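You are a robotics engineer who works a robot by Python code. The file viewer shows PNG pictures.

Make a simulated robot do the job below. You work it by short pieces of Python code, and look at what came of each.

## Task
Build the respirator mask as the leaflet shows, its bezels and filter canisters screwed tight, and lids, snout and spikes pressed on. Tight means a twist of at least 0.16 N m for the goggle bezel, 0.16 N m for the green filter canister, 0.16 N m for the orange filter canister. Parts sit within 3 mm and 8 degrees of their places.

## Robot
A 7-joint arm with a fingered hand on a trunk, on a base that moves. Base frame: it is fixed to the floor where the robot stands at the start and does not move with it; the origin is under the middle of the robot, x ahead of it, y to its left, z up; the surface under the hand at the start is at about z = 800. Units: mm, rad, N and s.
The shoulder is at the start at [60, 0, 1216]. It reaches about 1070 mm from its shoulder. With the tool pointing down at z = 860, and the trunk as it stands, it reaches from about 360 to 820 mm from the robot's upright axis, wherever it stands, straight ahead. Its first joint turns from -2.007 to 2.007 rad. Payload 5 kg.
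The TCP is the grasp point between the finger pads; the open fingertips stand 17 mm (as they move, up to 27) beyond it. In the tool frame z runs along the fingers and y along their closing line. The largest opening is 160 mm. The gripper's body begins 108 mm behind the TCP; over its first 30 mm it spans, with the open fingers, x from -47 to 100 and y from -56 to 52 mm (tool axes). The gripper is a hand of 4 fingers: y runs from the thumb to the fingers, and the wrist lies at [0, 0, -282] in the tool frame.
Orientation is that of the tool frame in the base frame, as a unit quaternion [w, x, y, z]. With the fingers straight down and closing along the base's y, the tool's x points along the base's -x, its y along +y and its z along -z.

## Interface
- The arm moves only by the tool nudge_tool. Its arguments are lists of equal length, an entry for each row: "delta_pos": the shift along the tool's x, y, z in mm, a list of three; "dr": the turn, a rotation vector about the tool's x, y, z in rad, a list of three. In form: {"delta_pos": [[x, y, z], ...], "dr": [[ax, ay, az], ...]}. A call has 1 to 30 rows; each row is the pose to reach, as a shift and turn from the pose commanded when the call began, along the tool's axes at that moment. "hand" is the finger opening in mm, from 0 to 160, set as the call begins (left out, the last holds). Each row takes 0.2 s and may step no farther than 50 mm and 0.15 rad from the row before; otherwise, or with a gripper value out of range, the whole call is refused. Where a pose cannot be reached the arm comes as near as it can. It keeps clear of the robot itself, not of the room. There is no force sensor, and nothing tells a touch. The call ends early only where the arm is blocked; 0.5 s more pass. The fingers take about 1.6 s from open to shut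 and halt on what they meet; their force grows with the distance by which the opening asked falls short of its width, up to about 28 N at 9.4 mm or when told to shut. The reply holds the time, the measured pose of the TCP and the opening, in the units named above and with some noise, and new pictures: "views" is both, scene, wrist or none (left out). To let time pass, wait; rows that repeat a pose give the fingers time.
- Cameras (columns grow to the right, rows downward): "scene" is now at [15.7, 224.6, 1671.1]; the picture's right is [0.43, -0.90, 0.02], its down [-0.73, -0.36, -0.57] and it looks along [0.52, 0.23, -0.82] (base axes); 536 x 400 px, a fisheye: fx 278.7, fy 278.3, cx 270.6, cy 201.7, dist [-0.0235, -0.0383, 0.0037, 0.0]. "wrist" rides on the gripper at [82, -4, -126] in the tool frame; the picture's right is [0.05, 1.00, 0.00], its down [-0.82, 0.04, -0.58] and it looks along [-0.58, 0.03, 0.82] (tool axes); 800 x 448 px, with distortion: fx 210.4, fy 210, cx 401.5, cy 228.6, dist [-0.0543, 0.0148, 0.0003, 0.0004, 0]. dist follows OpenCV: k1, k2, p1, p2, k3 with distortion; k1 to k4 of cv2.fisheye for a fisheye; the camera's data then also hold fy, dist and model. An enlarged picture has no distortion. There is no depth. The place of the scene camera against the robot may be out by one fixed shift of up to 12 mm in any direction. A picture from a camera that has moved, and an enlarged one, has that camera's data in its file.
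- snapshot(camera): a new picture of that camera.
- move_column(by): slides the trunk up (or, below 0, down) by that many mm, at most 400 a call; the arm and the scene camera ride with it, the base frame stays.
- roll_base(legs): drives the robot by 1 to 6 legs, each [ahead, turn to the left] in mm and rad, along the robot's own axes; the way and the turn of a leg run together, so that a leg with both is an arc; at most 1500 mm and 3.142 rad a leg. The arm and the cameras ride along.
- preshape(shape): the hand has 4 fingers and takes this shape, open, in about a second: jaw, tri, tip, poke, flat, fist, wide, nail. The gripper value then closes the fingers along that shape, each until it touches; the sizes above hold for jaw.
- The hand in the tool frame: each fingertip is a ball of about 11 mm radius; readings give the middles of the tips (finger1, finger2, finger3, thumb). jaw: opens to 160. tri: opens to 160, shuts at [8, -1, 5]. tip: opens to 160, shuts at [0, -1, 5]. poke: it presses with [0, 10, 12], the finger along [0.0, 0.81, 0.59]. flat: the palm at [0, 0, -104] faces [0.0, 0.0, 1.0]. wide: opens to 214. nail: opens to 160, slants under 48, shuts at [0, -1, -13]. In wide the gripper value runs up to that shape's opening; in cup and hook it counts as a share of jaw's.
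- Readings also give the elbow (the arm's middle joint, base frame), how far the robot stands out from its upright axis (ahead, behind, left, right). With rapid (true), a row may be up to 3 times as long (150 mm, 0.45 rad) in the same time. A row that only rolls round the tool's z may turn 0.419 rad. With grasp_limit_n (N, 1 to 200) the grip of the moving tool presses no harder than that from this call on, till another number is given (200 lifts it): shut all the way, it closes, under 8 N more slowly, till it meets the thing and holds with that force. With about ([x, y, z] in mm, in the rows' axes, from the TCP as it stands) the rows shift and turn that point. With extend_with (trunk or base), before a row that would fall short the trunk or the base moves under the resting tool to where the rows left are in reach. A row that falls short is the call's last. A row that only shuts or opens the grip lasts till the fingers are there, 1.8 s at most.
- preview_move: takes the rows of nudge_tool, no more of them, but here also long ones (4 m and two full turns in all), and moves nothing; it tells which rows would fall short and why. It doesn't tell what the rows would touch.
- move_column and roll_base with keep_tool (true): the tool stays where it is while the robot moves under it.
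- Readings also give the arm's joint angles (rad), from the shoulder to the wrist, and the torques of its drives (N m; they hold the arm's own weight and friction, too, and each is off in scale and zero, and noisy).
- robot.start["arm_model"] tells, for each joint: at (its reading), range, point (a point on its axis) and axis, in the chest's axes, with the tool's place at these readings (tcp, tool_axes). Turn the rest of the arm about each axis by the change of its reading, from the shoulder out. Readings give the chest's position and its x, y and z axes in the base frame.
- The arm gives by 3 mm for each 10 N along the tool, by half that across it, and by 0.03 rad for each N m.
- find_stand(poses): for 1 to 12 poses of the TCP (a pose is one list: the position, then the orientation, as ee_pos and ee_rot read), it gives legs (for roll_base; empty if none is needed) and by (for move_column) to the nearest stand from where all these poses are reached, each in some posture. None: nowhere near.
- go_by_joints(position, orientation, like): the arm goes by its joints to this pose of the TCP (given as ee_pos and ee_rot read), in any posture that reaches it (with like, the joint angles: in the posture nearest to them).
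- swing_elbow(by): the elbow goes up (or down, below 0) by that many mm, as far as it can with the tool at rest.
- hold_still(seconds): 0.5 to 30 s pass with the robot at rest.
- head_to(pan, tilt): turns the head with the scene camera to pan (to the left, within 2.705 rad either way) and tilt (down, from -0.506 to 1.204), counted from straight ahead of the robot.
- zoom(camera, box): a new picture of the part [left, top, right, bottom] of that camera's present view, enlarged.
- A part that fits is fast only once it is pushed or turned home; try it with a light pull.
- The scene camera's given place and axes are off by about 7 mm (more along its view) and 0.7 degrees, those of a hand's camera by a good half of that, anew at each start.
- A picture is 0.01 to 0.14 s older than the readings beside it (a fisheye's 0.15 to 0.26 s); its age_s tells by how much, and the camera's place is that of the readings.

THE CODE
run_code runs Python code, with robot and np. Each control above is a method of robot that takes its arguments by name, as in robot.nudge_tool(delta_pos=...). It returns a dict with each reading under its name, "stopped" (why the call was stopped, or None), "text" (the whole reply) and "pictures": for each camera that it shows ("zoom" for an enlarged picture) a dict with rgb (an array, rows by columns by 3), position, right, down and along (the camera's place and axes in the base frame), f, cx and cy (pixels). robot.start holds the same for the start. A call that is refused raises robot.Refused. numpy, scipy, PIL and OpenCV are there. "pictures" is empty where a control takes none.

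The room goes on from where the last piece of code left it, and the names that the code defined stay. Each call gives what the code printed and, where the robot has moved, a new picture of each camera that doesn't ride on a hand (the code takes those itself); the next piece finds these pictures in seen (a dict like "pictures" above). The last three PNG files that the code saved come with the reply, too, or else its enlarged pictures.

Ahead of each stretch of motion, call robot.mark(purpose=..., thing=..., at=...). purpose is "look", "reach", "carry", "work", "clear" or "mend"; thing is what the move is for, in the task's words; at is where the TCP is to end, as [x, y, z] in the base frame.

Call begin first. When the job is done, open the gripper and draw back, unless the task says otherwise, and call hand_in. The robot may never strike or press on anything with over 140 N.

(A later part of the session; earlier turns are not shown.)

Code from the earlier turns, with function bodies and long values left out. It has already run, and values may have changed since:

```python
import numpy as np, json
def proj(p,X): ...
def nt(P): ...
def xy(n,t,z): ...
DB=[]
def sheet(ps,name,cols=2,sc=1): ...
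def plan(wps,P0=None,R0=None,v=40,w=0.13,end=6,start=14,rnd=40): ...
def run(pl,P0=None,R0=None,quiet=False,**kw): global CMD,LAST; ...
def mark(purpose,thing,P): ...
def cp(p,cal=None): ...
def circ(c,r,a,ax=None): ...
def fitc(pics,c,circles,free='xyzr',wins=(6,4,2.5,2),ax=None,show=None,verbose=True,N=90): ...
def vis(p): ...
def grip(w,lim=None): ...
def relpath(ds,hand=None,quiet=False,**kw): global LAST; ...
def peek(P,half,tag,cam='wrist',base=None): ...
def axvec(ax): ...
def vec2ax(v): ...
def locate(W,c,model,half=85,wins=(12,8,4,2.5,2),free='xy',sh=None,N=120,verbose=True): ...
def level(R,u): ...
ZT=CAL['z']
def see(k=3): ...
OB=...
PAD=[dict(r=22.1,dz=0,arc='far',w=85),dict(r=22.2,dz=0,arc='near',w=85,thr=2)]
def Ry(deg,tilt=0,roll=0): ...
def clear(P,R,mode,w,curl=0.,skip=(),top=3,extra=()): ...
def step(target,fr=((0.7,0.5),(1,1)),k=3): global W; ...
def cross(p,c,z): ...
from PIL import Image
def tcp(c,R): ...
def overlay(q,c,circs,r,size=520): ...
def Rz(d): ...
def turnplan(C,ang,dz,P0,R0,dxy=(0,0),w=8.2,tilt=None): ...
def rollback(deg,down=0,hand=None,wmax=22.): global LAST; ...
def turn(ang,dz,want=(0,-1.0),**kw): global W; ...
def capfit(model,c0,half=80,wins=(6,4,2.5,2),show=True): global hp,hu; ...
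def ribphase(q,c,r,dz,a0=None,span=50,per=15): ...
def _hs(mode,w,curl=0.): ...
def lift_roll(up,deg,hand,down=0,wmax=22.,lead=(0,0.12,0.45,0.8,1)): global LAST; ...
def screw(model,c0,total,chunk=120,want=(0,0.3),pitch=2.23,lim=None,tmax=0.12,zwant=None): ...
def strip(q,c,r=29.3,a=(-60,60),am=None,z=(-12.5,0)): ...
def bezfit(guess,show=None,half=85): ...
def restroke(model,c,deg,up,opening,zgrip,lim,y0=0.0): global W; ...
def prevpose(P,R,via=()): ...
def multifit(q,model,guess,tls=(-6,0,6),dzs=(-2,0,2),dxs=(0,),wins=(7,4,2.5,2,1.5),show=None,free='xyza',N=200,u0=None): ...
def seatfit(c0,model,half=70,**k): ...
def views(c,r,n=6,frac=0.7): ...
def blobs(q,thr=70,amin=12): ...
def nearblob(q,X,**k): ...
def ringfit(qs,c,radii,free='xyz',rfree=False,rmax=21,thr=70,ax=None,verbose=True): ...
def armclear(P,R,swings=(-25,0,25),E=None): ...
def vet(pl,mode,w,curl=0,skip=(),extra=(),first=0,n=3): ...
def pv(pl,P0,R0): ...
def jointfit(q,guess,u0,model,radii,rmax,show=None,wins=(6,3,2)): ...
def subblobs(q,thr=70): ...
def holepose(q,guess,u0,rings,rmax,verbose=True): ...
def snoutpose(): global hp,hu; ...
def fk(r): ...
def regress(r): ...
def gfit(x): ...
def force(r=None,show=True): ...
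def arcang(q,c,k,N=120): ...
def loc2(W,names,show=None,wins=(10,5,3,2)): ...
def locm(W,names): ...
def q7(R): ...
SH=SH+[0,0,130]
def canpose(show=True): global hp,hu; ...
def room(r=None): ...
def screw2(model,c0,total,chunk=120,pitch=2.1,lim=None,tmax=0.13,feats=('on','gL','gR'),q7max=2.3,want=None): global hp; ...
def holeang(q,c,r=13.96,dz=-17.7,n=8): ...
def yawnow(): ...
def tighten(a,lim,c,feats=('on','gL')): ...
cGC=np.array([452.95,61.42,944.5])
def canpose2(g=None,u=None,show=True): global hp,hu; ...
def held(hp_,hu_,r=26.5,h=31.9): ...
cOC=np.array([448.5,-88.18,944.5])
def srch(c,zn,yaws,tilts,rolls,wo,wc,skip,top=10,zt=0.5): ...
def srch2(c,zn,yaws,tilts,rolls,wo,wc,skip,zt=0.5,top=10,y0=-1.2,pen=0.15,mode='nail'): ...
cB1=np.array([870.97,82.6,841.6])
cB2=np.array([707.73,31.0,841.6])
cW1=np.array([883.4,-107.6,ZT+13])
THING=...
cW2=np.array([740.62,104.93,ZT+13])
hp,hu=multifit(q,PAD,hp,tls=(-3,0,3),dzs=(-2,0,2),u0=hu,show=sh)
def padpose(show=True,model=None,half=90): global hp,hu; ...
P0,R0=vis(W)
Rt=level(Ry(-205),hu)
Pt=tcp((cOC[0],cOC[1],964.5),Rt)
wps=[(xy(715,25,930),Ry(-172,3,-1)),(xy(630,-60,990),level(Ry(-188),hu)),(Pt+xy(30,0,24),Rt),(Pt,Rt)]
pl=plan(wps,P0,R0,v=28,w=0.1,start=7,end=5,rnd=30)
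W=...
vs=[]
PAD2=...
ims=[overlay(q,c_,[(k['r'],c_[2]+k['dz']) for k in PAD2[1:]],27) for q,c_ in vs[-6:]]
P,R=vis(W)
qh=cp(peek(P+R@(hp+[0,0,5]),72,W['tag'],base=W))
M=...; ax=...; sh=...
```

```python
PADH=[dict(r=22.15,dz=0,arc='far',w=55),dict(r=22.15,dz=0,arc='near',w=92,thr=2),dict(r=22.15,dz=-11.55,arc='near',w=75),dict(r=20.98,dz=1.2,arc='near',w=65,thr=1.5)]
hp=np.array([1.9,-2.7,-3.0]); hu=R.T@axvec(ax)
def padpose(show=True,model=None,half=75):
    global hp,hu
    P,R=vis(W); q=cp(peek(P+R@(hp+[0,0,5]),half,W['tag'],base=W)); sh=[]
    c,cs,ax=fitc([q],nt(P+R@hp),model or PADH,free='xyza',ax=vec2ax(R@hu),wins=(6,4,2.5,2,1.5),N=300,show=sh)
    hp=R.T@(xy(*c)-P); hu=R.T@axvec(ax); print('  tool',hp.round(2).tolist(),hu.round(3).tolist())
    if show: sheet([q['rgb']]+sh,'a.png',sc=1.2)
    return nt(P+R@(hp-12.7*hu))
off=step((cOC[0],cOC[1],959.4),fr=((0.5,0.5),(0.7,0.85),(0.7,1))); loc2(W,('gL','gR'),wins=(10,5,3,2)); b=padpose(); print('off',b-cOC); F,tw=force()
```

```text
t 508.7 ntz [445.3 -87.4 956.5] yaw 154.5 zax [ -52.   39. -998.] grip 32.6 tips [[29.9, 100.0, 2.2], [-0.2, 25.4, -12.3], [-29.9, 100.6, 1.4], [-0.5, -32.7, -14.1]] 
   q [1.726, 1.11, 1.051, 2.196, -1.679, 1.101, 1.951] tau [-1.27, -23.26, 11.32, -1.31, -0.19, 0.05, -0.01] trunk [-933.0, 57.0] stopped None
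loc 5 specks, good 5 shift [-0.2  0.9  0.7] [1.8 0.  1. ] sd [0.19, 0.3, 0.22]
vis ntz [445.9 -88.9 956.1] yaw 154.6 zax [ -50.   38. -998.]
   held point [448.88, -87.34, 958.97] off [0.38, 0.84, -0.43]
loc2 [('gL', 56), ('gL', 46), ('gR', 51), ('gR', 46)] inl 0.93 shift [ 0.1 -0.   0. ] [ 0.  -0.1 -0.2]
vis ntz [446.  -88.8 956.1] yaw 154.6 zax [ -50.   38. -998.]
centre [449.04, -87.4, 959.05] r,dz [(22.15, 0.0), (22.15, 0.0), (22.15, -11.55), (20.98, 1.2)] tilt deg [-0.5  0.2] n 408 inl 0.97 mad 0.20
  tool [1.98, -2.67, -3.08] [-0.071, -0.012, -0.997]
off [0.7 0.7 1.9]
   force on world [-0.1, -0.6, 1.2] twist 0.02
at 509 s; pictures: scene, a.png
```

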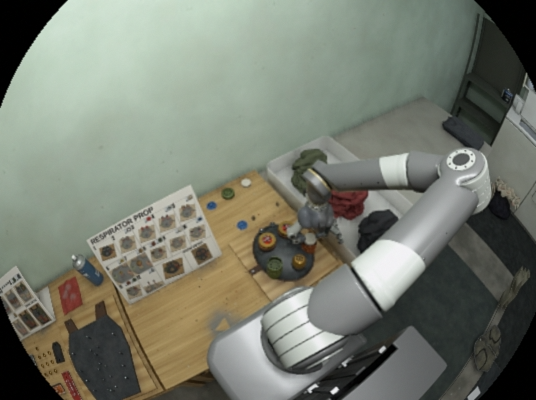

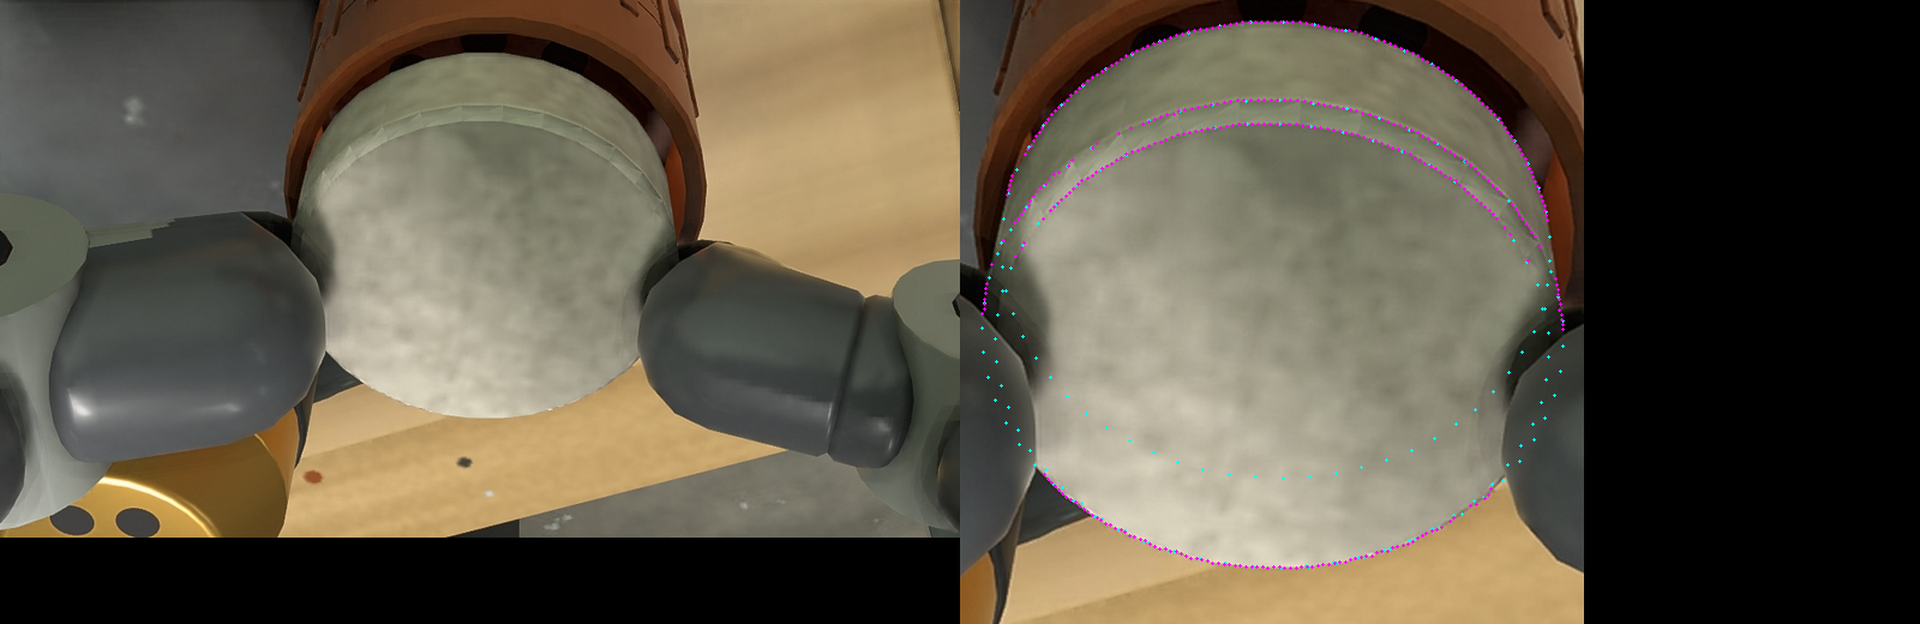

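```python
off=step((cOC[0]-0.1,cOC[1],954.5),fr=((0.9,0.05),(0.9,0.5),(0.9,1))); loc2(W,('gL','gR'),wins=(10,5,3,2)); hp0=hp.copy(); hu0=hu.copy(); b=padpose(model=[PADH[i] for i in (0,1,3)]); print('off',b-cOC); F,tw=force()
if np.hypot(*(b-cOC)[:2])<1.1 and F[2]>-1.5 and np.linalg.norm(hu-hu0)<0.03:
    hp=hp0;hu=hu0
    off=step((cOC[0],cOC[1],950.2),fr=((0.5,0.5),(0.5,1))); F,tw=force()
    q=cp(peek(xy(*cOC),85,W['tag'],base=W)); Image.fromarray(q['rgb']).resize((1600,896),Image.LANCZOS).save('b.png')
```

```text
t 509.7 ntz [444.5 -90.1 952.1] yaw 154.5 zax [ -50.   36. -998.] grip 32.6 tips [[29.9, 100.0, 2.2], [-0.2, 25.4, -12.3], [-29.9, 100.6, 1.4], [-0.5, -32.7, -14.1]] 
   q [1.723, 1.117, 1.038, 2.19, -1.688, 1.094, 1.953] tau [-1.29, -23.34, 11.2, -1.25, -0.22, 0.03, 0.0] trunk [-933.0, 57.0] stopped None
loc 26 specks, good 26 shift [0.1 0.9 0.1] [-0.4  1.  -0.9] sd [0.1, 0.07, 0.07]
vis ntz [445.4 -90.3 951.5] yaw 154.6 zax [ -50.   37. -998.]
   held point [448.53, -88.84, 954.48] off [0.13, -0.66, -0.02]
loc2 [('gL', 57), ('gL', 46), ('gR', 51), ('gR', 46)] inl 0.94 shift [ 0.  -0.1  0. ] [ 0.1 -0.1 -0.1]
vis ntz [445.5 -90.3 951.5] yaw 154.6 zax [ -50.   38. -998.]
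centre [448.64, -88.92, 954.62] r,dz [(22.15, 0.0), (22.15, 0.0), (20.98, 1.2)] tilt deg [-0.5  0.3] n 298 inl 0.98 mad 0.20
  tool [2.05, -2.68, -3.21] [-0.072, -0.013, -0.997]
off [ 0.3 -0.8 -2.6]
   force on world [-0.0, -0.7, 0.8] twist 0.03
t 510.6 ntz [443.8 -89.6 947.4] yaw 154.5 zax [ -52.   37. -998.] grip 32.2 tips [[29.9, 100.0, 2.2], [-0.2, 25.4, -12.3], [-29.9, 100.6, 1.4], [-0.5, -32.7, -14.1]] 
   q [1.719, 1.124, 1.028, 2.189, -1.696, 1.087, 1.96] tau [-0.7, -24.11, 11.18, -1.02, -0.21, 0.02, -0.02] trunk [-933.0, 57.0] stopped None
loc 23 specks, good 23 shift [ 0.1  0.9 -0.3] [-1.1  1.4  1. ] sd [0.1, 0.06, 0.07]
vis ntz [444.7 -90.5 946.5] yaw 154.6 zax [ -50.   38. -998.]
   held point [447.82, -89.05, 949.45] off [-0.68, -0.87, -0.75]
   force on world [-0.3, -0.8, 1.5] twist 0.01
at 511 s; pictures: scene, a.png, b.png
```

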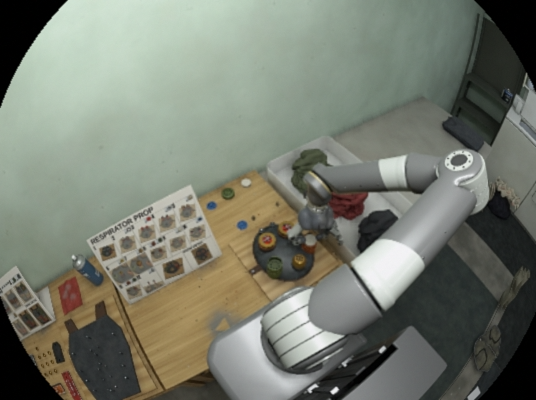

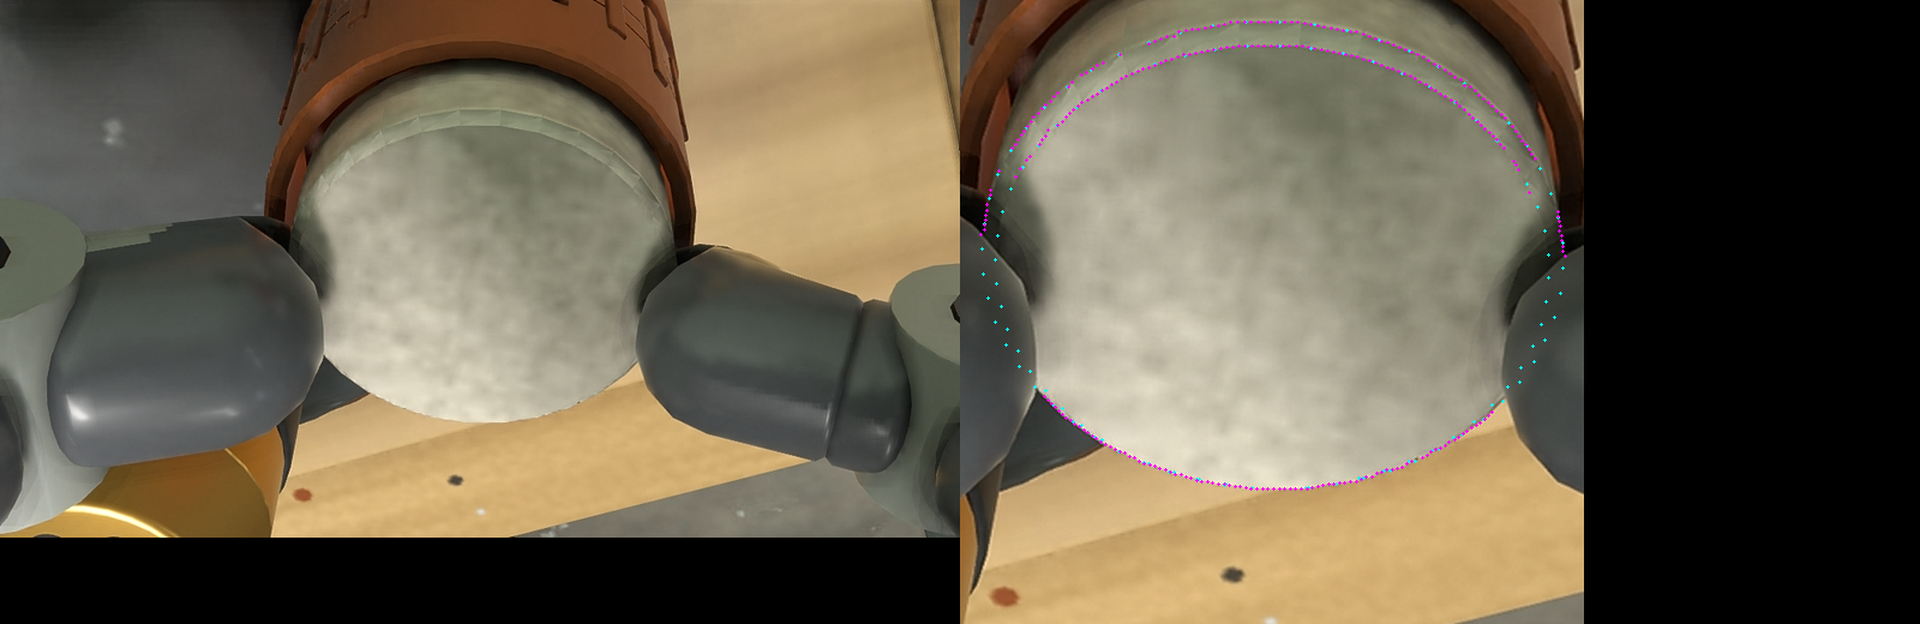

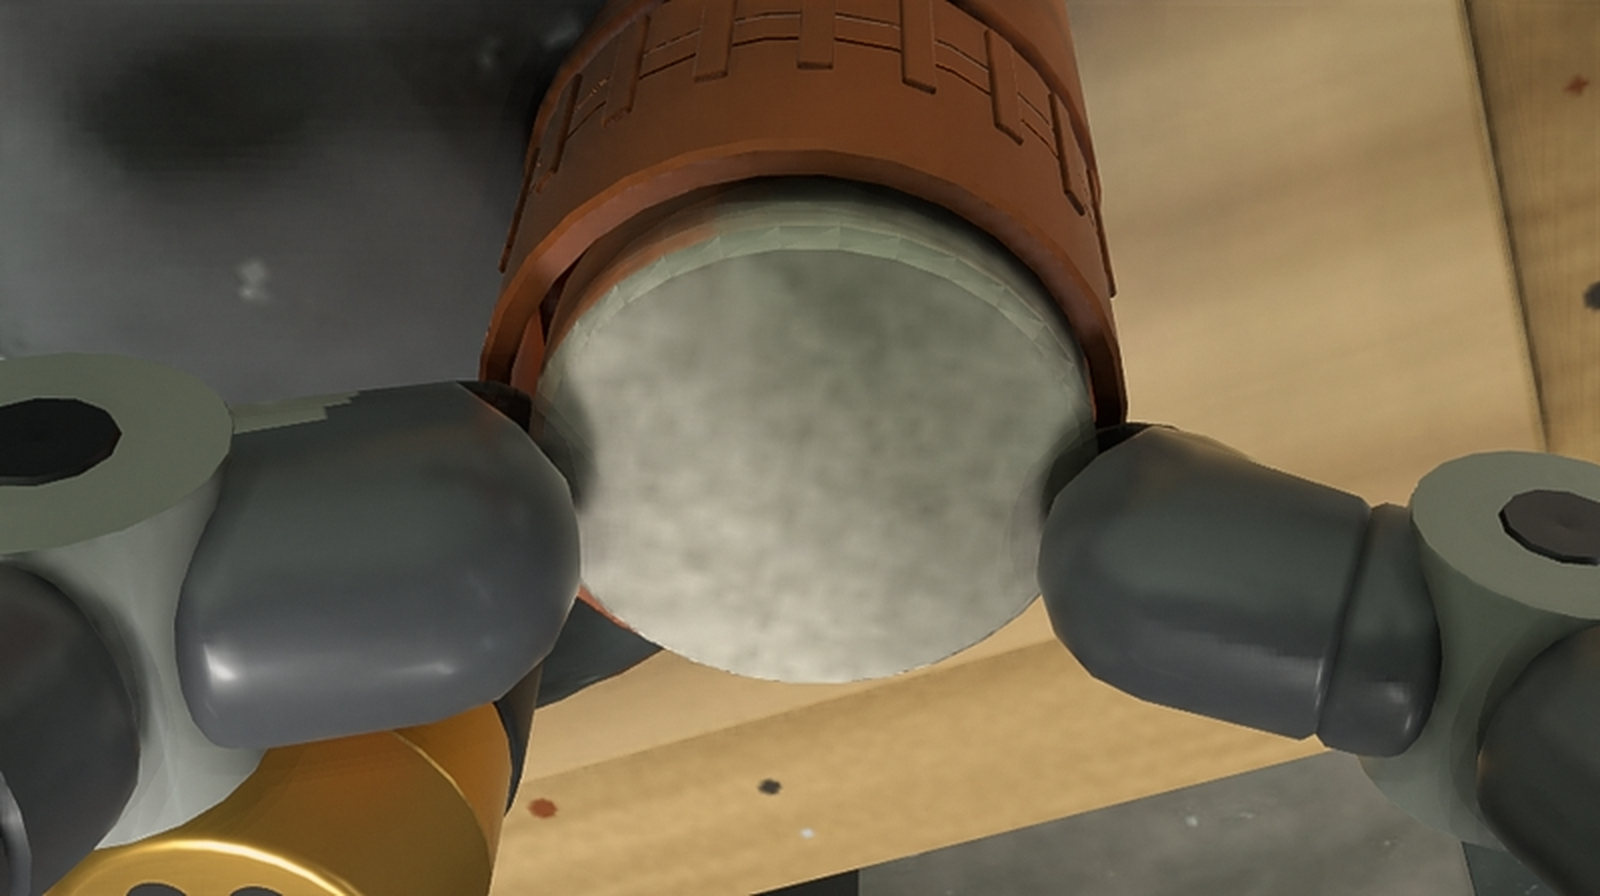

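```python
mark('clear',THING,vis(W)[0]+[0,0,35])
relpath([(0,0,0),(0,0,0),(0,0,0.5),(0,0,4),(0,0,14),(0,0,26),(0,0,35)],hand=44,grasp_limit_n=200); W=see(); loc2(W,('gL','gR','oc'),wins=(10,5,3,2))
def padseat(c0):
    q=cp(peek(xy(c0[0],c0[1],941),60,W['tag'],base=W)); sh=[]
    c,cs,ax=fitc([q],(c0[0],c0[1],939.5),[dict(r=22.15,dz=0,arc='far',w=70),dict(r=20.98,dz=1.2,arc='far',w=70,thr=1.5)][:1],free='z',wins=(8,5,3,2),N=200,show=sh)
    sheet([q['rgb'],overlay(q,(c0[0],c0[1],942),[(22.15,939.5),(23.27,944.5)],28)],'a.png',sc=1.2)
padseat(cOC)
```

```text
t 513.0 ntz [444.4 -90.2 980.5] yaw 154.5 zax [ -53.   35. -998.] grip 42.5 tips [[29.5, 124.3, -14.7], [-0.3, 33.0, -10.8], [-29.8, 125.5, -14.9], [-0.4, -34.7, -14.6]] 
   q [1.759, 1.068, 1.101, 2.208, -1.628, 1.127, 1.908] tau [-1.58, -22.37, 11.15, -2.07, -0.07, 0.22, -0.11] trunk [-933.0, 57.0] stopped None
loc 43 specks, good 43 shift [-1.1 -0.3  0.3] [ 0.5 -0.   1.2] sd [0.1, 0.06, 0.08]
vis ntz [444.9 -90.6 980.5] yaw 154.6 zax [ -50.   37. -998.]
loc2 [('gL', 56), ('gL', 45), ('gR', 51), ('gR', 46), ('oc', 60), ('oc', 60), ('oc', 34)] inl 0.92 shift [ 0.1  0.1 -0.1] [ 0.2 -0.3 -0. ]
vis ntz [445.  -90.5 980.3] yaw 154.6 zax [ -49.   37. -998.]
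centre [448.5, -88.18, 939.82] r,dz [(22.15, 0.0)]  n 69 inl 0.74 mad 0.48
at 513 s; pictures: scene, a.png
```

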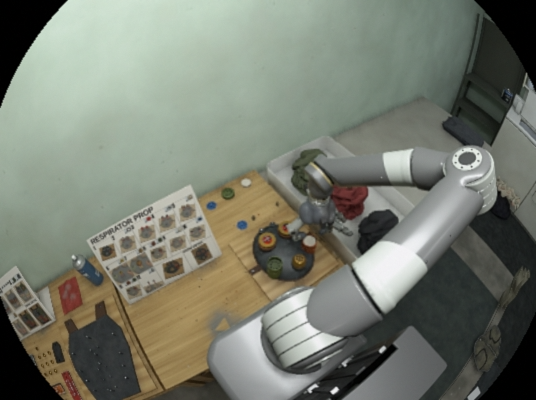

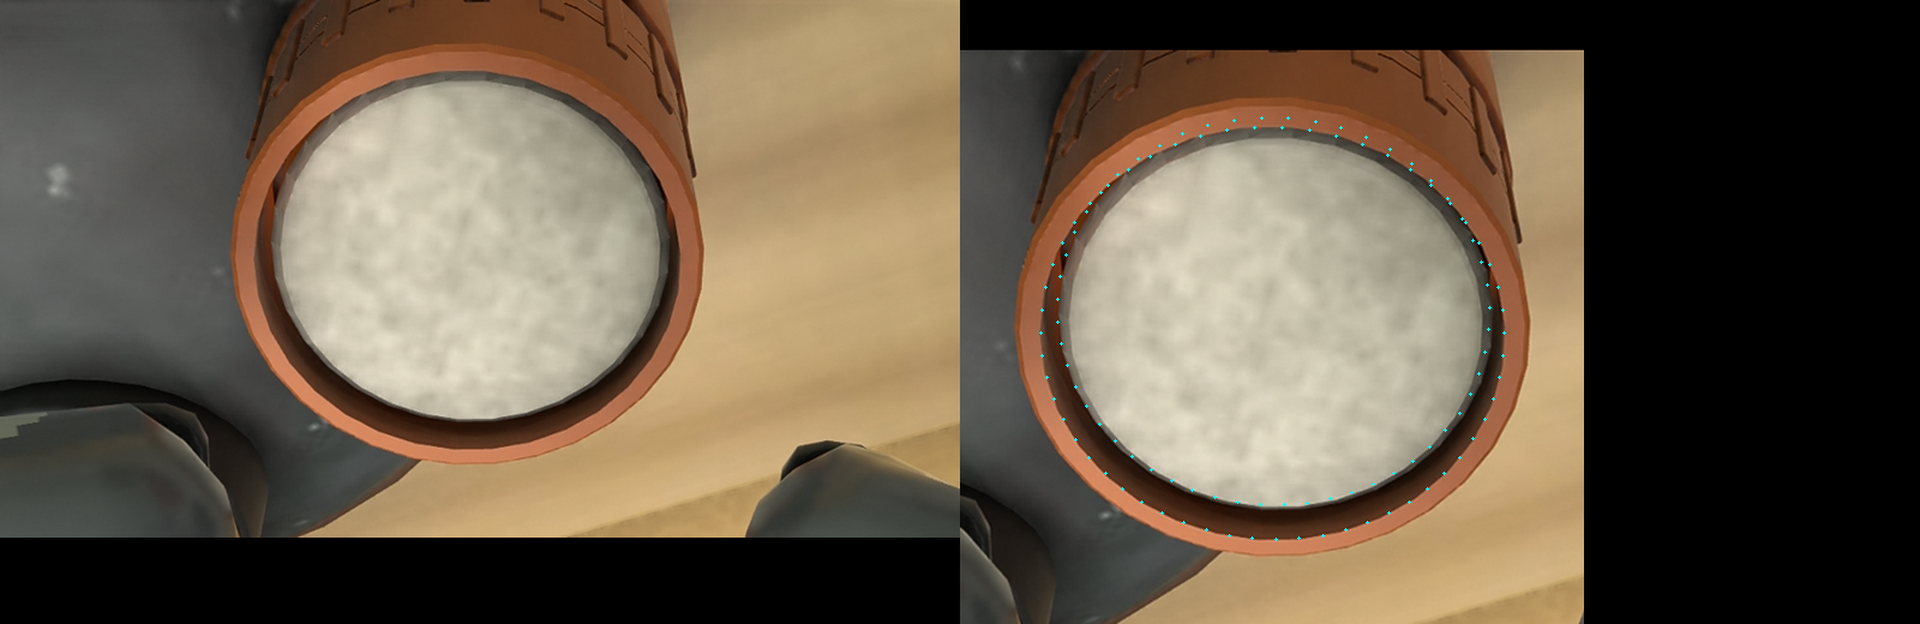

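```python
cW1=np.array([883.6,-107.6,ZT+13]); OB['white1']=[883.6,-107.6,22.3,ZT+13.9]
srch2(cW1,ZT+8.5,(29,31,33,35),(12,14,16),(1,2,3,4),50,34,('white1',),pen=0.05,top=6)
Rg=Ry(32,14,3); Pg=xy(cW1[0],cW1[1],ZT+8.5)-Rg@np.array([0,-1.8,0.5])
P0,R0=vis(W)
pl=plan([(xy(600,-100,1000),Ry(-130)),(xy(775,-110,945),Ry(-5,6)),(Pg+xy(-28,0,45),Ry(28,13,3)),(Pg+xy(-7,0,22),Rg)],P0,R0,v=36,w=0.145,start=10,end=6,rnd=30)
if vet(pl,'nail',50,n=4)>7 and pv(pl,P0,R0):
    mark('reach',THING,Pg); run(pl,P0,R0,hand=48.); W=see(); sh=[]
    c2=locate(W,cW1,PAD,half=85,sh=sh); sheet(sh+[W['rgb']],'a.png')
```

```text
(33, 16, 4, [('thumb/wall', 9.0), ('spare/glid', 9.3), ('spare/glid', 10.3), ('thumb/wall', 11.8)])
(33, 16, 3, [('thumb/wall', 9.8), ('spare/glid', 7.7), ('spare/glid', 8.5), ('thumb/wall', 12.6)])
(35, 16, 2, [('thumb/wall', 8.2), ('spare/glid', 8.6), ('spare/glid', 7.6), ('thumb/wall', 11.1)])
(33, 14, 4, [('thumb/wall', 7.6), ('spare/glid', 8.2), ('spare/glid', 9.4), ('thumb/wall', 10.3)])
(31, 16, 4, [('thumb/wall', 11.5), ('spare/glid', 7.5), ('spare/glid', 10.0), ('thumb/wall', 14.2)])
(35, 16, 3, [('thumb/wall', 7.3), ('spare/glid', 10.0), ('spare/glid', 9.4), ('thumb/wall', 10.2)])
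33 rows [(('thumbnail/white1', 11.4), 32), (('thumbnail/white1', 15.2), 31), (('thumbnail/white1', 22.8), 30), (('thumbnail/ocan', 31.9), 0)] arm/leaflet 226.1
every row is in reach
t 521.3 ntz [ 875.7 -104.4  872.7] yaw 32.5 zax [ 178.  170. -969.] grip 48.7 tips [[29.5, 124.3, -14.7], [0.3, 34.8, -10.9], [-29.8, 125.5, -14.9], [0.4, -37.0, -14.2]] 
   q [0.803, 1.662, 1.117, 0.684, -1.391, 1.271, -2.761] tau [-1.86, -38.09, 9.47, -2.77, 0.29, -0.03, 0.0] trunk [-933.0, 57.0] stopped None
loc 17 specks, good 17 shift [-0.7  0.5  0.1] [-1.6  0.2  0.4] sd [0.07, 0.05, 0.08]
vis ntz [ 874.4 -104.5  872.6] yaw 32.6 zax [ 178.  170. -969.]
centre [883.18, -108.02, 851.58] r,dz [(22.1, 0.0), (22.2, 0.0)]  n 86 inl 0.67 mad 0.36
at 521 s; pictures: scene, a.png
```

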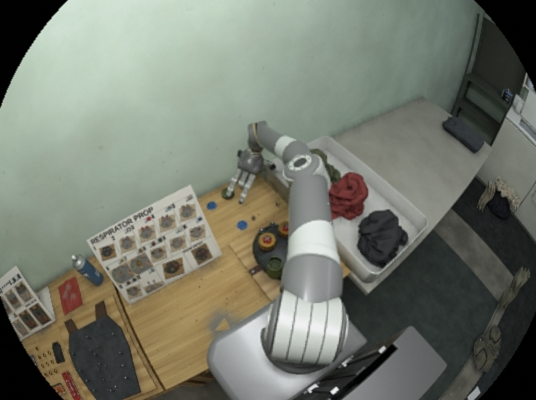

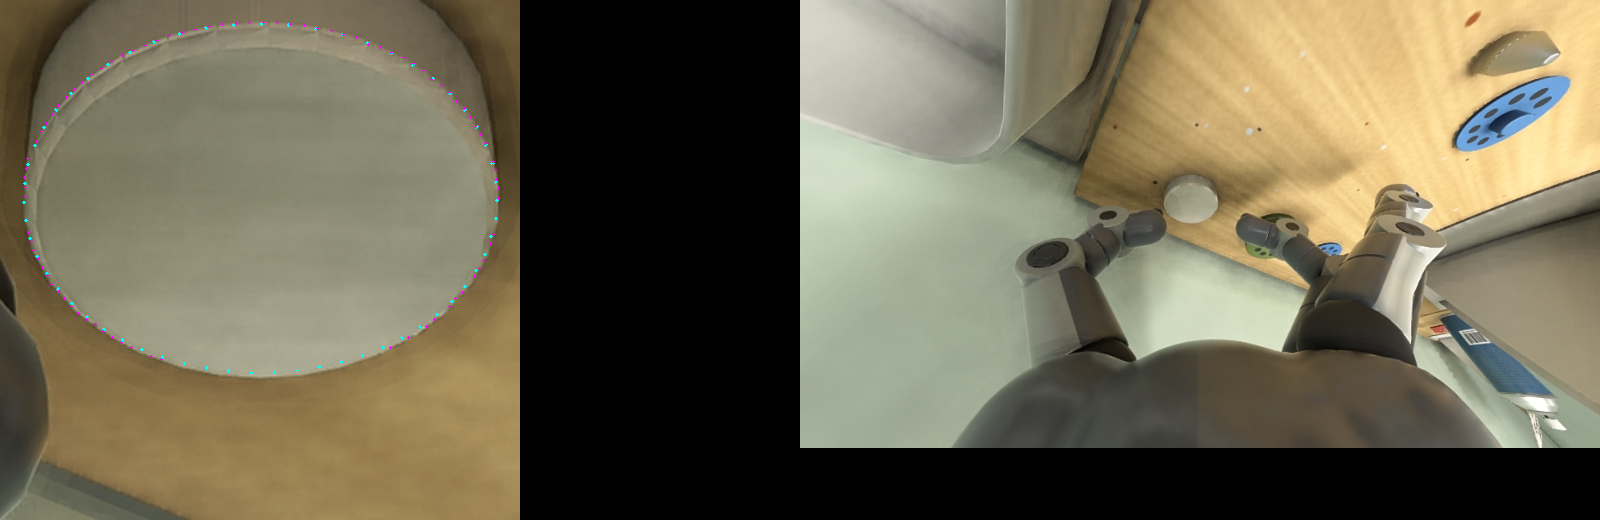

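```python
PADG=[dict(r=22.15,dz=0,arc='near',w=100,thr=2),dict(r=22.15,dz=-11.55,arc='near',w=75),dict(r=20.98,dz=1.2,arc='far',w=50),dict(r=20.98,dz=1.2,arc='near',w=65,thr=1.5)]
sh=[]; c2=locate(W,np.array([883.5,-107.7,ZT+12.7]),PADG,half=75,sh=sh,wins=(6,4,2.5,2))
vs=[q for q in views(cW1,23,n=12,frac=0.9)]
sheet(sh+[overlay(q,cW1,[],27) for q in vs[:8]],'a.png',cols=3)
```

```text
centre [883.78, -107.61, 851.28] r,dz [(22.15, 0.0), (22.15, -11.55), (20.98, 1.2), (20.98, 1.2)]  n 165 inl 0.68 mad 0.54
[(496, 'w141', [784.0, 113.0, 1036.0]), (250, 'w99', [702.0, -34.0, 1023.0]), (240, 'w16', [704.0, -124.0, 999.0]), (119, 'w2', [634.0, -10.0, 1140.0]), (102, 'w1', [531.0, -13.0, 1290.0]), (90, 'w13', [462.0, 14.0, 1092.0])]
at 521 s; pictures: a.png
```

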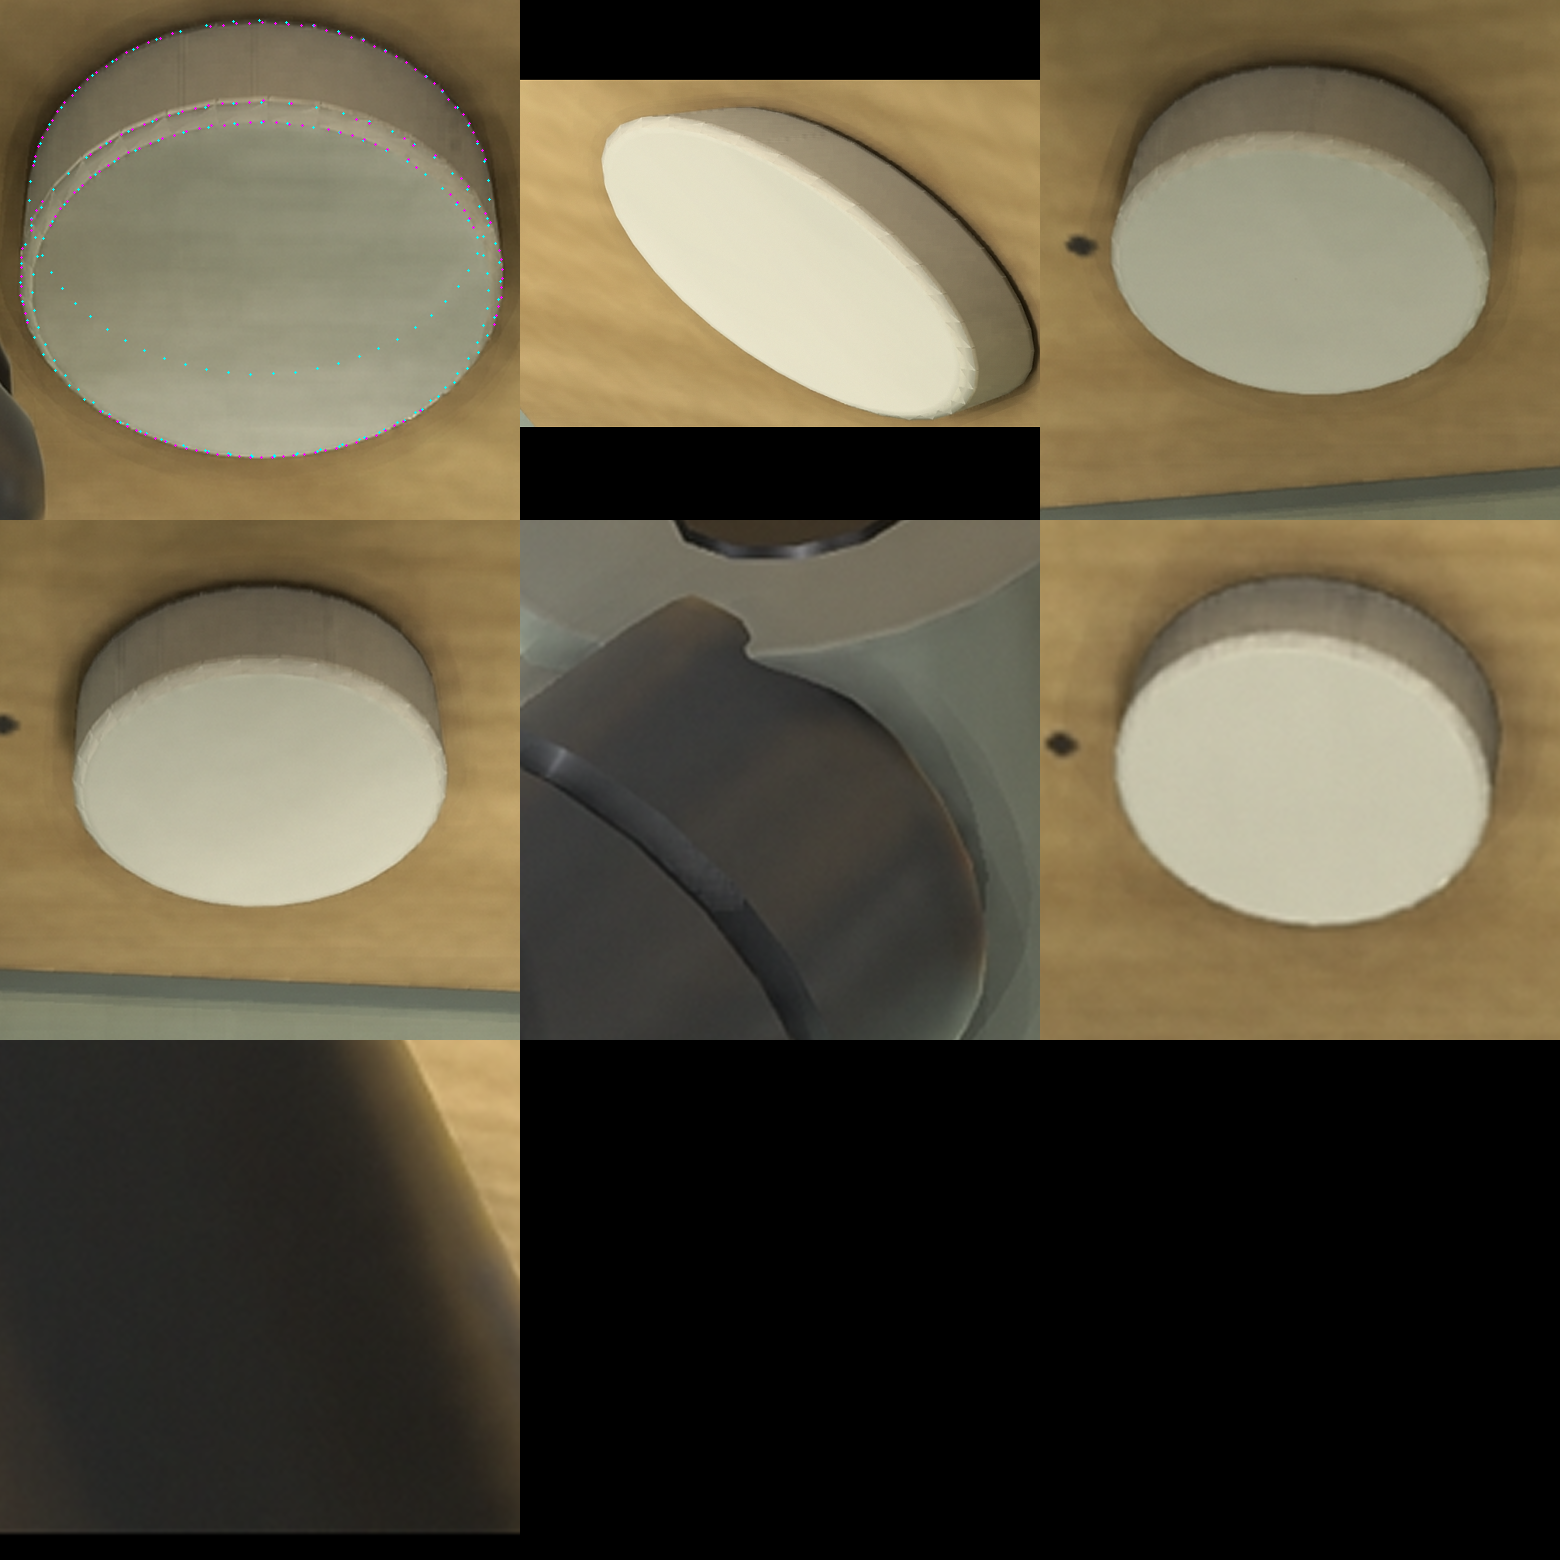

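```python
cW1=np.array([883.7,-107.6,ZT+12.7]); Rg=Ry(32.5,14.5,3); Pg=xy(cW1[0],cW1[1],ZT+8.3)-Rg@np.array([0,-1.8,0.5])
P0,R0=vis(W); pl=plan([(Pg+xy(-1,0,13),Rg),(Pg,Rg)],P0,R0,v=10,start=7,end=2.5,rnd=6)
if vet(pl,'nail',48,n=4,skip=('white1',))>4 and pv(pl,P0,R0):
    run(pl,P0,R0); W=see(); P,R=vis(W); c,q=capfit(PADG,cW1,half=100); force(); print('TCP over table',P[2]-ZT,'known centre in tool',R.T@(xy(*cW1)-P), 'at nail level',R.T@(xy(cW1[0],cW1[1],ZT+8.5)-P))
```

```text
5 rows [(('thumb/wall', 9.9), 4), (('thumb/wall', 10.1), 3), (('thumb/wall', 10.4), 2), (('thumb/wall', 11.5), 1)] arm/leaflet 218.3
every row is in reach
t 522.9 ntz [ 882.4 -106.8  846.1] yaw 33.5 zax [ 181.  182. -967.] grip 48.7 tips [[29.5, 124.3, -14.7], [0.3, 34.8, -10.9], [-29.8, 125.5, -14.9], [0.4, -37.0, -14.2]] 
   q [0.723, 1.733, 1.122, 0.504, -1.36, 1.293, -2.88] tau [-0.87, -39.84, 7.73, -2.72, 0.27, -0.02, 0.01] trunk [-933.0, 57.0] stopped None
loc 12 specks, good 12 shift [-1.3 -0.8 -0.2] [0.3 0.4 0.9] sd [0.04, 0.03, 0.06]
vis ntz [ 881.5 -105.6  846.5] yaw 33.5 zax [ 181.  179. -967.]
centre [883.43, -107.83, 851.7] r,dz [(22.15, 0.0), (22.15, -11.55), (20.98, 1.2), (20.98, 1.2)]  n 208 inl 0.81 mad 0.22
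  in tool [-1.64, -2.67, -5.07]
   force on world [-0.6, -0.6, 3.0] twist 0.00
TCP over table 7.940117437669301 known centre in tool [-1.9 -2.6 -4.6] at nail level [-0.8 -2.9 -0.5]
at 523 s; pictures: scene, a.png
```

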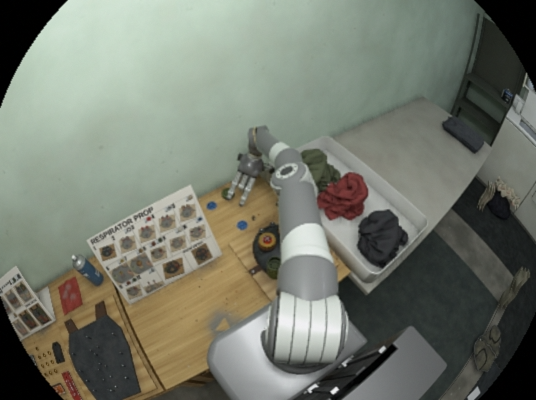

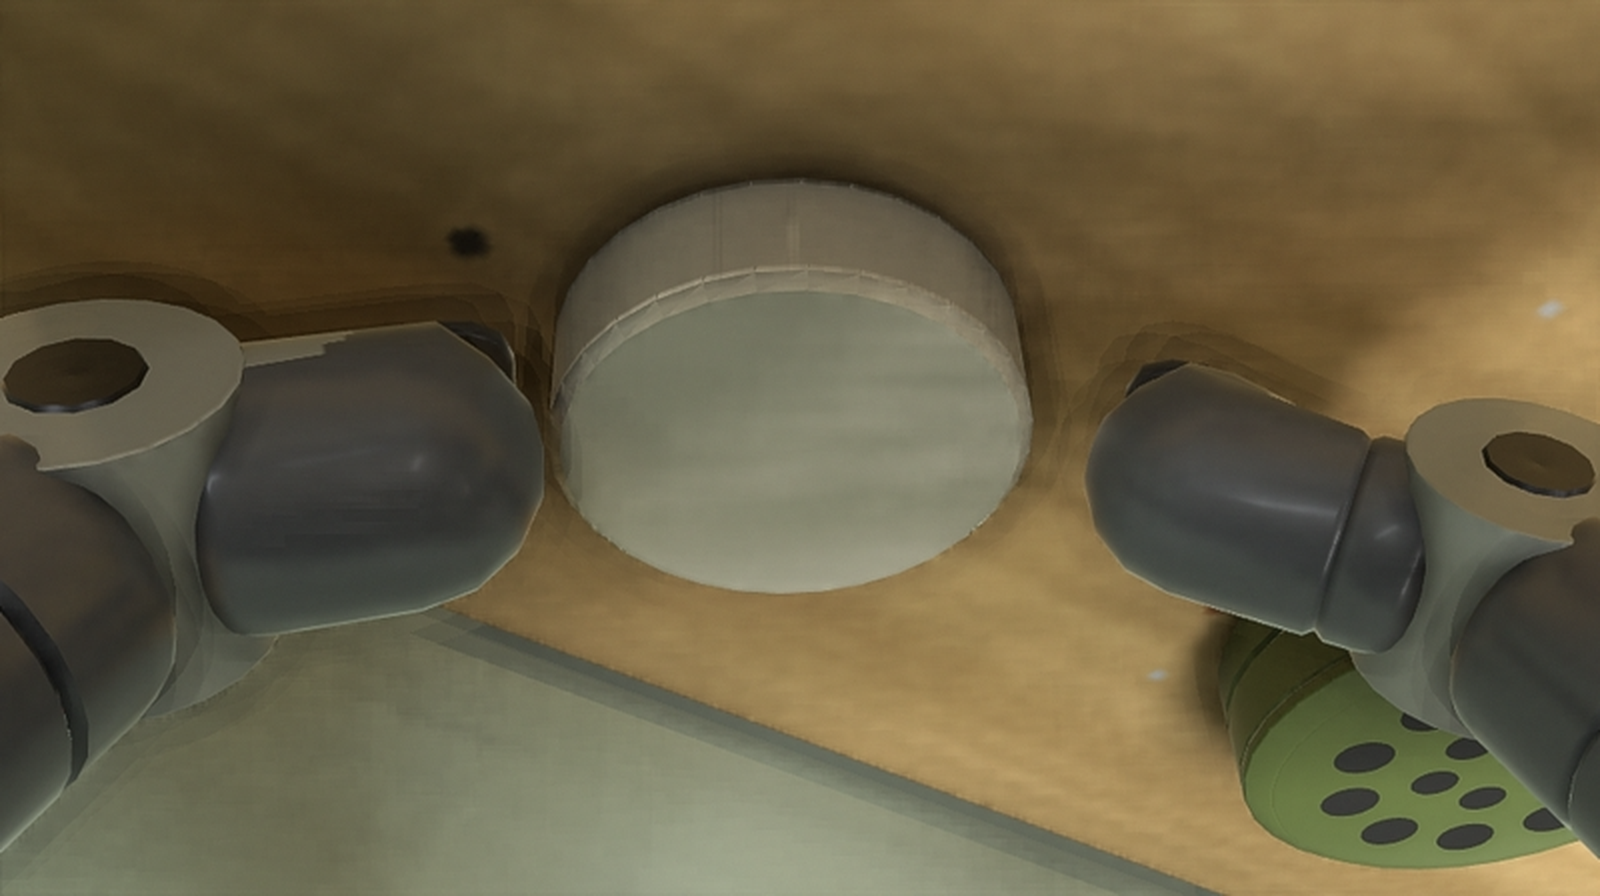

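```python
P,R=vis(W); d=R@np.array([-0.5,-0.6,-1.5]); relpath([nt(d)]); W=see(); P,R=vis(W); t_=R.T@(xy(883.6,-107.7,851.5)-P); print(t_)
if -4.0<t_[2]<-1.9:
    grip(0,5); mark('carry',THING,xy(cGC[0],cGC[1],950))
    relpath([(0,0,0),(0,0,3),(-1,0,10),(-4,0,19),(-10,0,28),(-20,0,37)]); W=see(); OB.pop('white1',None)
    P,R=vis(W); hp=t_+[0,0.5,0]; hu=R.T@np.array([0,0,1.]); PADT=[dict(PADG[0],w=88),PADG[1],PADG[2],PADG[3]]
    b=padpose(model=PADT); force()
```

```text
t 523.4 ntz [ 882.8 -106.7  848. ] yaw 33.5 zax [ 181.  182. -967.] grip 48.7 tips [[29.5, 124.3, -14.7], [0.3, 34.8, -10.9], [-29.8, 125.5, -14.9], [0.4, -37.0, -14.2]] 
   q [0.726, 1.73, 1.122, 0.511, -1.36, 1.293, -2.876] tau [-1.14, -39.46, 7.81, -3.08, 0.36, 0.14, -0.03] trunk [-933.0, 57.0] stopped None
loc 11 specks, good 11 shift [ 0.1 -1.   0.9] [ 0.9 -2.7  0.4] sd [0.06, 0.05, 0.07]
vis ntz [ 881.7 -105.7  848.3] yaw 33.5 zax [ 181.  178. -967.]
[-1.3 -2.5 -3.1]
t 525.1 ntz [ 882.8 -106.8  848.3] yaw 33.4 zax [ 182.  178. -967.] grip 34.4 tips [[29.8, 108.7, -2.4], [0.6, 27.1, -12.4], [-30.7, 108.7, -2.0], [0.3, -30.8, -13.8]] 
   q [0.726, 1.73, 1.122, 0.511, -1.36, 1.293, -2.876] tau [-1.09, -38.43, 7.71, -3.18, 0.21, 0.04, -0.1] trunk [-933.0, 57.0] stopped None
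t 526.8 ntz [ 862.  -105.1  883.6] yaw 33.4 zax [ 182.  178. -967.] grip 34.1 tips [[29.7, 100.2, 0.8], [0.6, 27.1, -12.4], [-30.3, 100.5, 1.9], [0.3, -30.8, -13.8]] 
   q [0.878, 1.637, 1.147, 0.805, -1.435, 1.262, -2.726] tau [-1.36, -37.65, 11.33, -2.53, 0.35, 0.03, -0.05] trunk [-933.0, 57.0] stopped None
loc 16 specks, good 16 shift [-0.7 -1.5 -0.2] [-0.2 -0.4  0.2] sd [0.07, 0.05, 0.04]
vis ntz [ 861.3 -106.2  883.8] yaw 33.5 zax [ 183.  177. -967.]
centre [863.01, -106.89, 886.83] r,dz [(22.15, 0.0), (22.15, -11.55), (20.98, 1.2), (20.98, 1.2)] tilt deg [-0.6 -0.8] n 403 inl 0.93 mad 0.18
  tool [-1.74, -1.34, -2.7] [-0.234, 0.042, -0.971]
   force on world [-0.7, -0.2, 2.8] twist -0.03
at 527 s; pictures: scene, a.png
```

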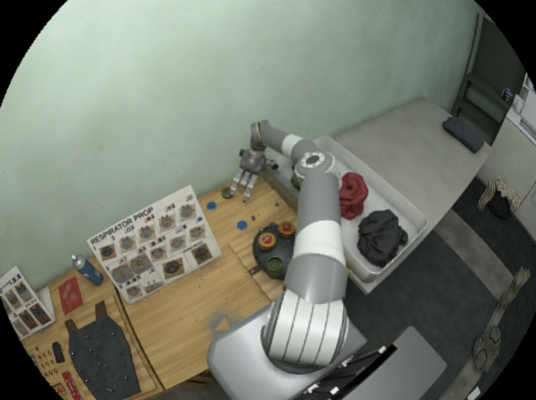

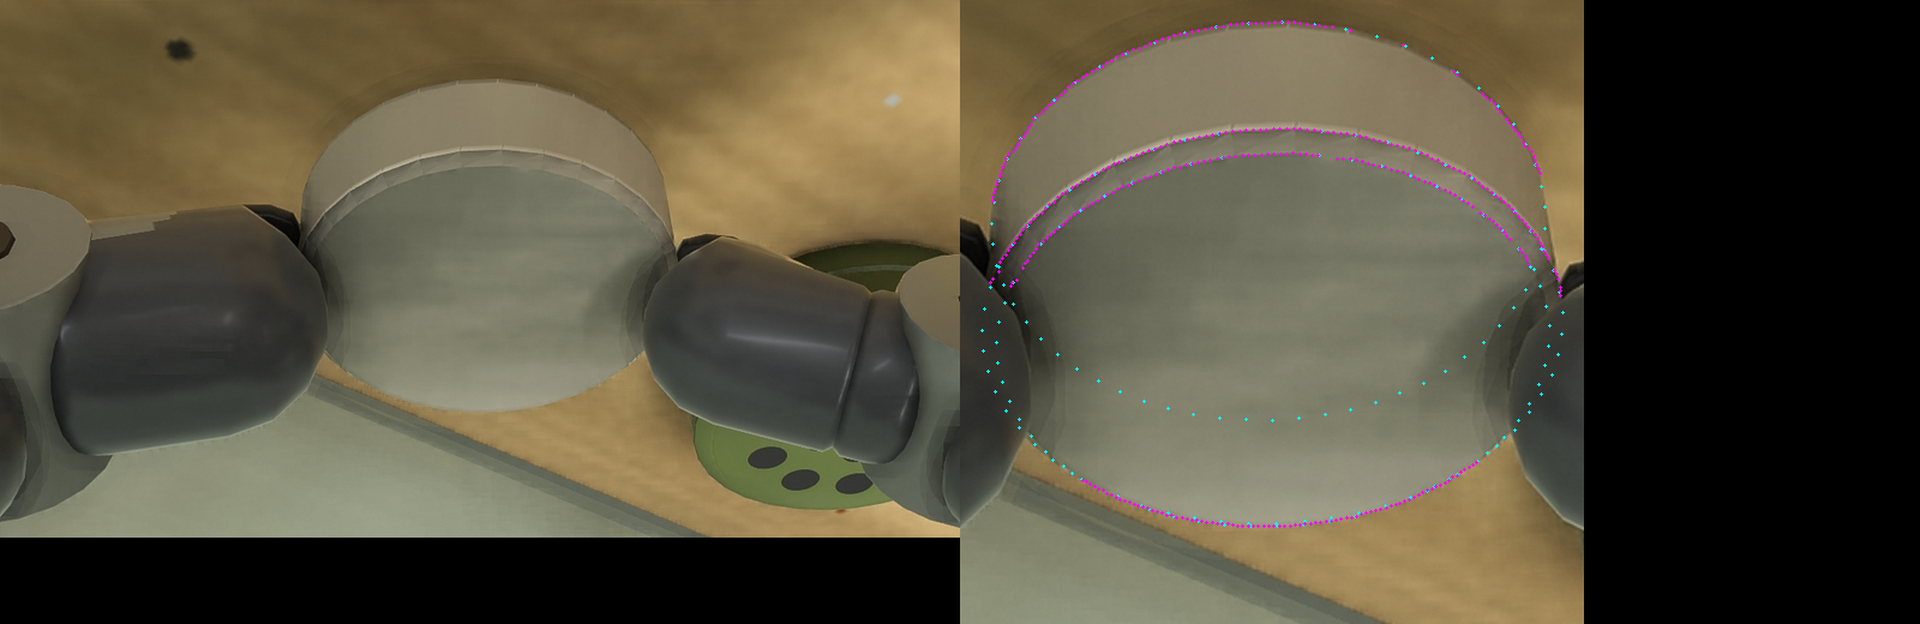

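```python
P0,R0=vis(W)
for y in (30,45,60,90,100,110):
    Rt=level(Ry(y,13.5,2.4),hu); Pt=tcp((cGC[0],cGC[1],950),Rt)
    print(y,clear(Pt,Rt,'nail',34,1,skip=('gcan',),top=2),clear(Pt,Rt,'nail',44,0,skip=('gcan',),top=1),np.linalg.norm(nt(Pt-282*Rt[:,2])-(SH-[0,0,22])).round())
print('blue1'); srch2(cB1,ZT+7.5,range(-250,60,10),(0,5,10),(0,3),22,2,('blue1','blue1h'),top=8)
print('blue2'); srch2(cB2,ZT+7.5,range(-250,70,10),(0,),(0,),22,2,('blue2','blue2h'),top=14)
```

```text
30 [('thumbnail/gnip', 23.2), ('fingernail/gnip', 27.3)] [('thumbnail/gnip', 25.5)] 296.0
45 [('thumb/gL', 19.5), ('thumbnail/gnip', 23.2)] [('thumb/gL', 17.2)] 312.0
60 [('thumb/gL', 12.7), ('thumb/gLx', 23.2)] [('thumb/gL', 10.0)] 329.0
90 [('thumb/gL', 12.7), ('thumb/gLx', 23.1)] [('thumb/gL', 10.4)] 358.0
100 [('thumb/gL', 16.7), ('spare/snt3', 20.2)] [('thumb/gL', 14.8)] 366.0
110 [('spare/snt3', 7.9), ('spare/snt2', 9.0)] [('thumb/gL', 21.4)] 372.0
blue1
(50, 10, 3, [('thumb/wall', 10.9), ('spare/foot', 14.8), ('thumb/wall', 15.7), ('thumb/wall', 15.7)])
(-10, 5, 0, [('thumb/glid', 9.3), ('thumb/glid', 16.7), ('spare/wall', 20.4), ('spare/wall', 21.4)])
(-10, 0, 0, [('box/wall', 8.4), ('box/wall', 8.4), ('box/wall', 8.4), ('box/wall', 8.4)])
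(30, 0, 3, [('palm/wall', 8.8), ('palm/wall', 8.8), ('palm/wall', 8.8), ('palm/wall', 8.8)])
(40, 5, 3, [('spare/foot', 13.5), ('spare/foot', 9.1), ('palm/wall', 15.0), ('palm/wall', 15.0)])
(50, 5, 3, [('thumb/wall', 8.1), ('spare/foot', 12.4), ('palm/wall', 12.6), ('palm/wall', 12.6)])
(0, 0, 0, [('thumb/glid', 6.2), ('spare/foot', 7.1), ('box/wall', 8.1), ('box/wall', 8.1)])
(-10, 10, 3, [('thumb/glid', 8.2), ('thumb/glid', 14.8), ('thumb/glid', 21.1), ('spare/wall', 22.2)])
blue2
(-150, 0, 0, [('finger/sp1', 7.9), ('finger/sp1', 10.1), ('finger/sp1', 14.0), ('finger/sp1', 24.7)])
(-40, 0, 0, [('thumb/board', 7.9), ('thumb/sp1', 11.9), ('thumb/sp1', 15.8), ('thumb/sp1', 26.1)])
(-140, 0, 0, [('thumb/board', 6.4), ('thumb/board', 11.0), ('finger/sp1', 19.1), ('finger/sp1', 28.6)])
(-50, 0, 0, [('thumb/board', 4.1), ('thumb/board', 8.7), ('thumb/board', 17.9), ('thumb/sp1', 30.2)])
(-130, 0, 0, [('thumb/board', 3.2), ('thumb/board', 7.7), ('thumb/board', 17.2), ('thumb/board', 31.7)])
(-30, 0, 0, [('thumb/sp1', 3.2), ('thumb/sp1', 6.1), ('thumb/sp1', 10.8), ('thumb/sp1', 22.5)])
(-60, 0, 0, [('thumb/board', 1.9), ('thumb/board', 6.1), ('thumb/board', 16.1), ('thumb/board', 30.9)])
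(-120, 0, 0, [('thumb/board', 1.4), ('thumb/board', 5.4), ('thumb/board', 15.6), ('thumb/board', 30.6)])
(-70, 0, 0, [('thumb/board', 0.9), ('thumb/board', 4.3), ('thumb/board', 14.9), ('thumb/pL', 29.2)])
(-110, 0, 0, [('thumb/board', 0.7), ('thumb/board', 3.9), ('thumb/board', 14.6), ('cam/leaflet', 26.2)])
(-100, 0, 0, [('thumb/board', 0.6), ('thumb/board', 3.1), ('thumb/board', 14.1), ('cam/leaflet', 24.2)])
(-90, 0, 0, [('thumb/board', 0.6), ('thumb/board', 3.0), ('thumb/board', 14.0), ('cam/leaflet', 28.3)])
(-80, 0, 0, [('thumb/board', 0.6), ('thumb/board', 3.3), ('thumb/board', 14.2), ('thumb/pL', 28.5)])
(-160, 0, 0, [('finger/sp1', 0.5), ('finger/sp1', 4.9), ('finger/sp1', 9.6), ('finger/sp1', 21.7)])
at 527 s; pictures: none, as the robot has not moved
```

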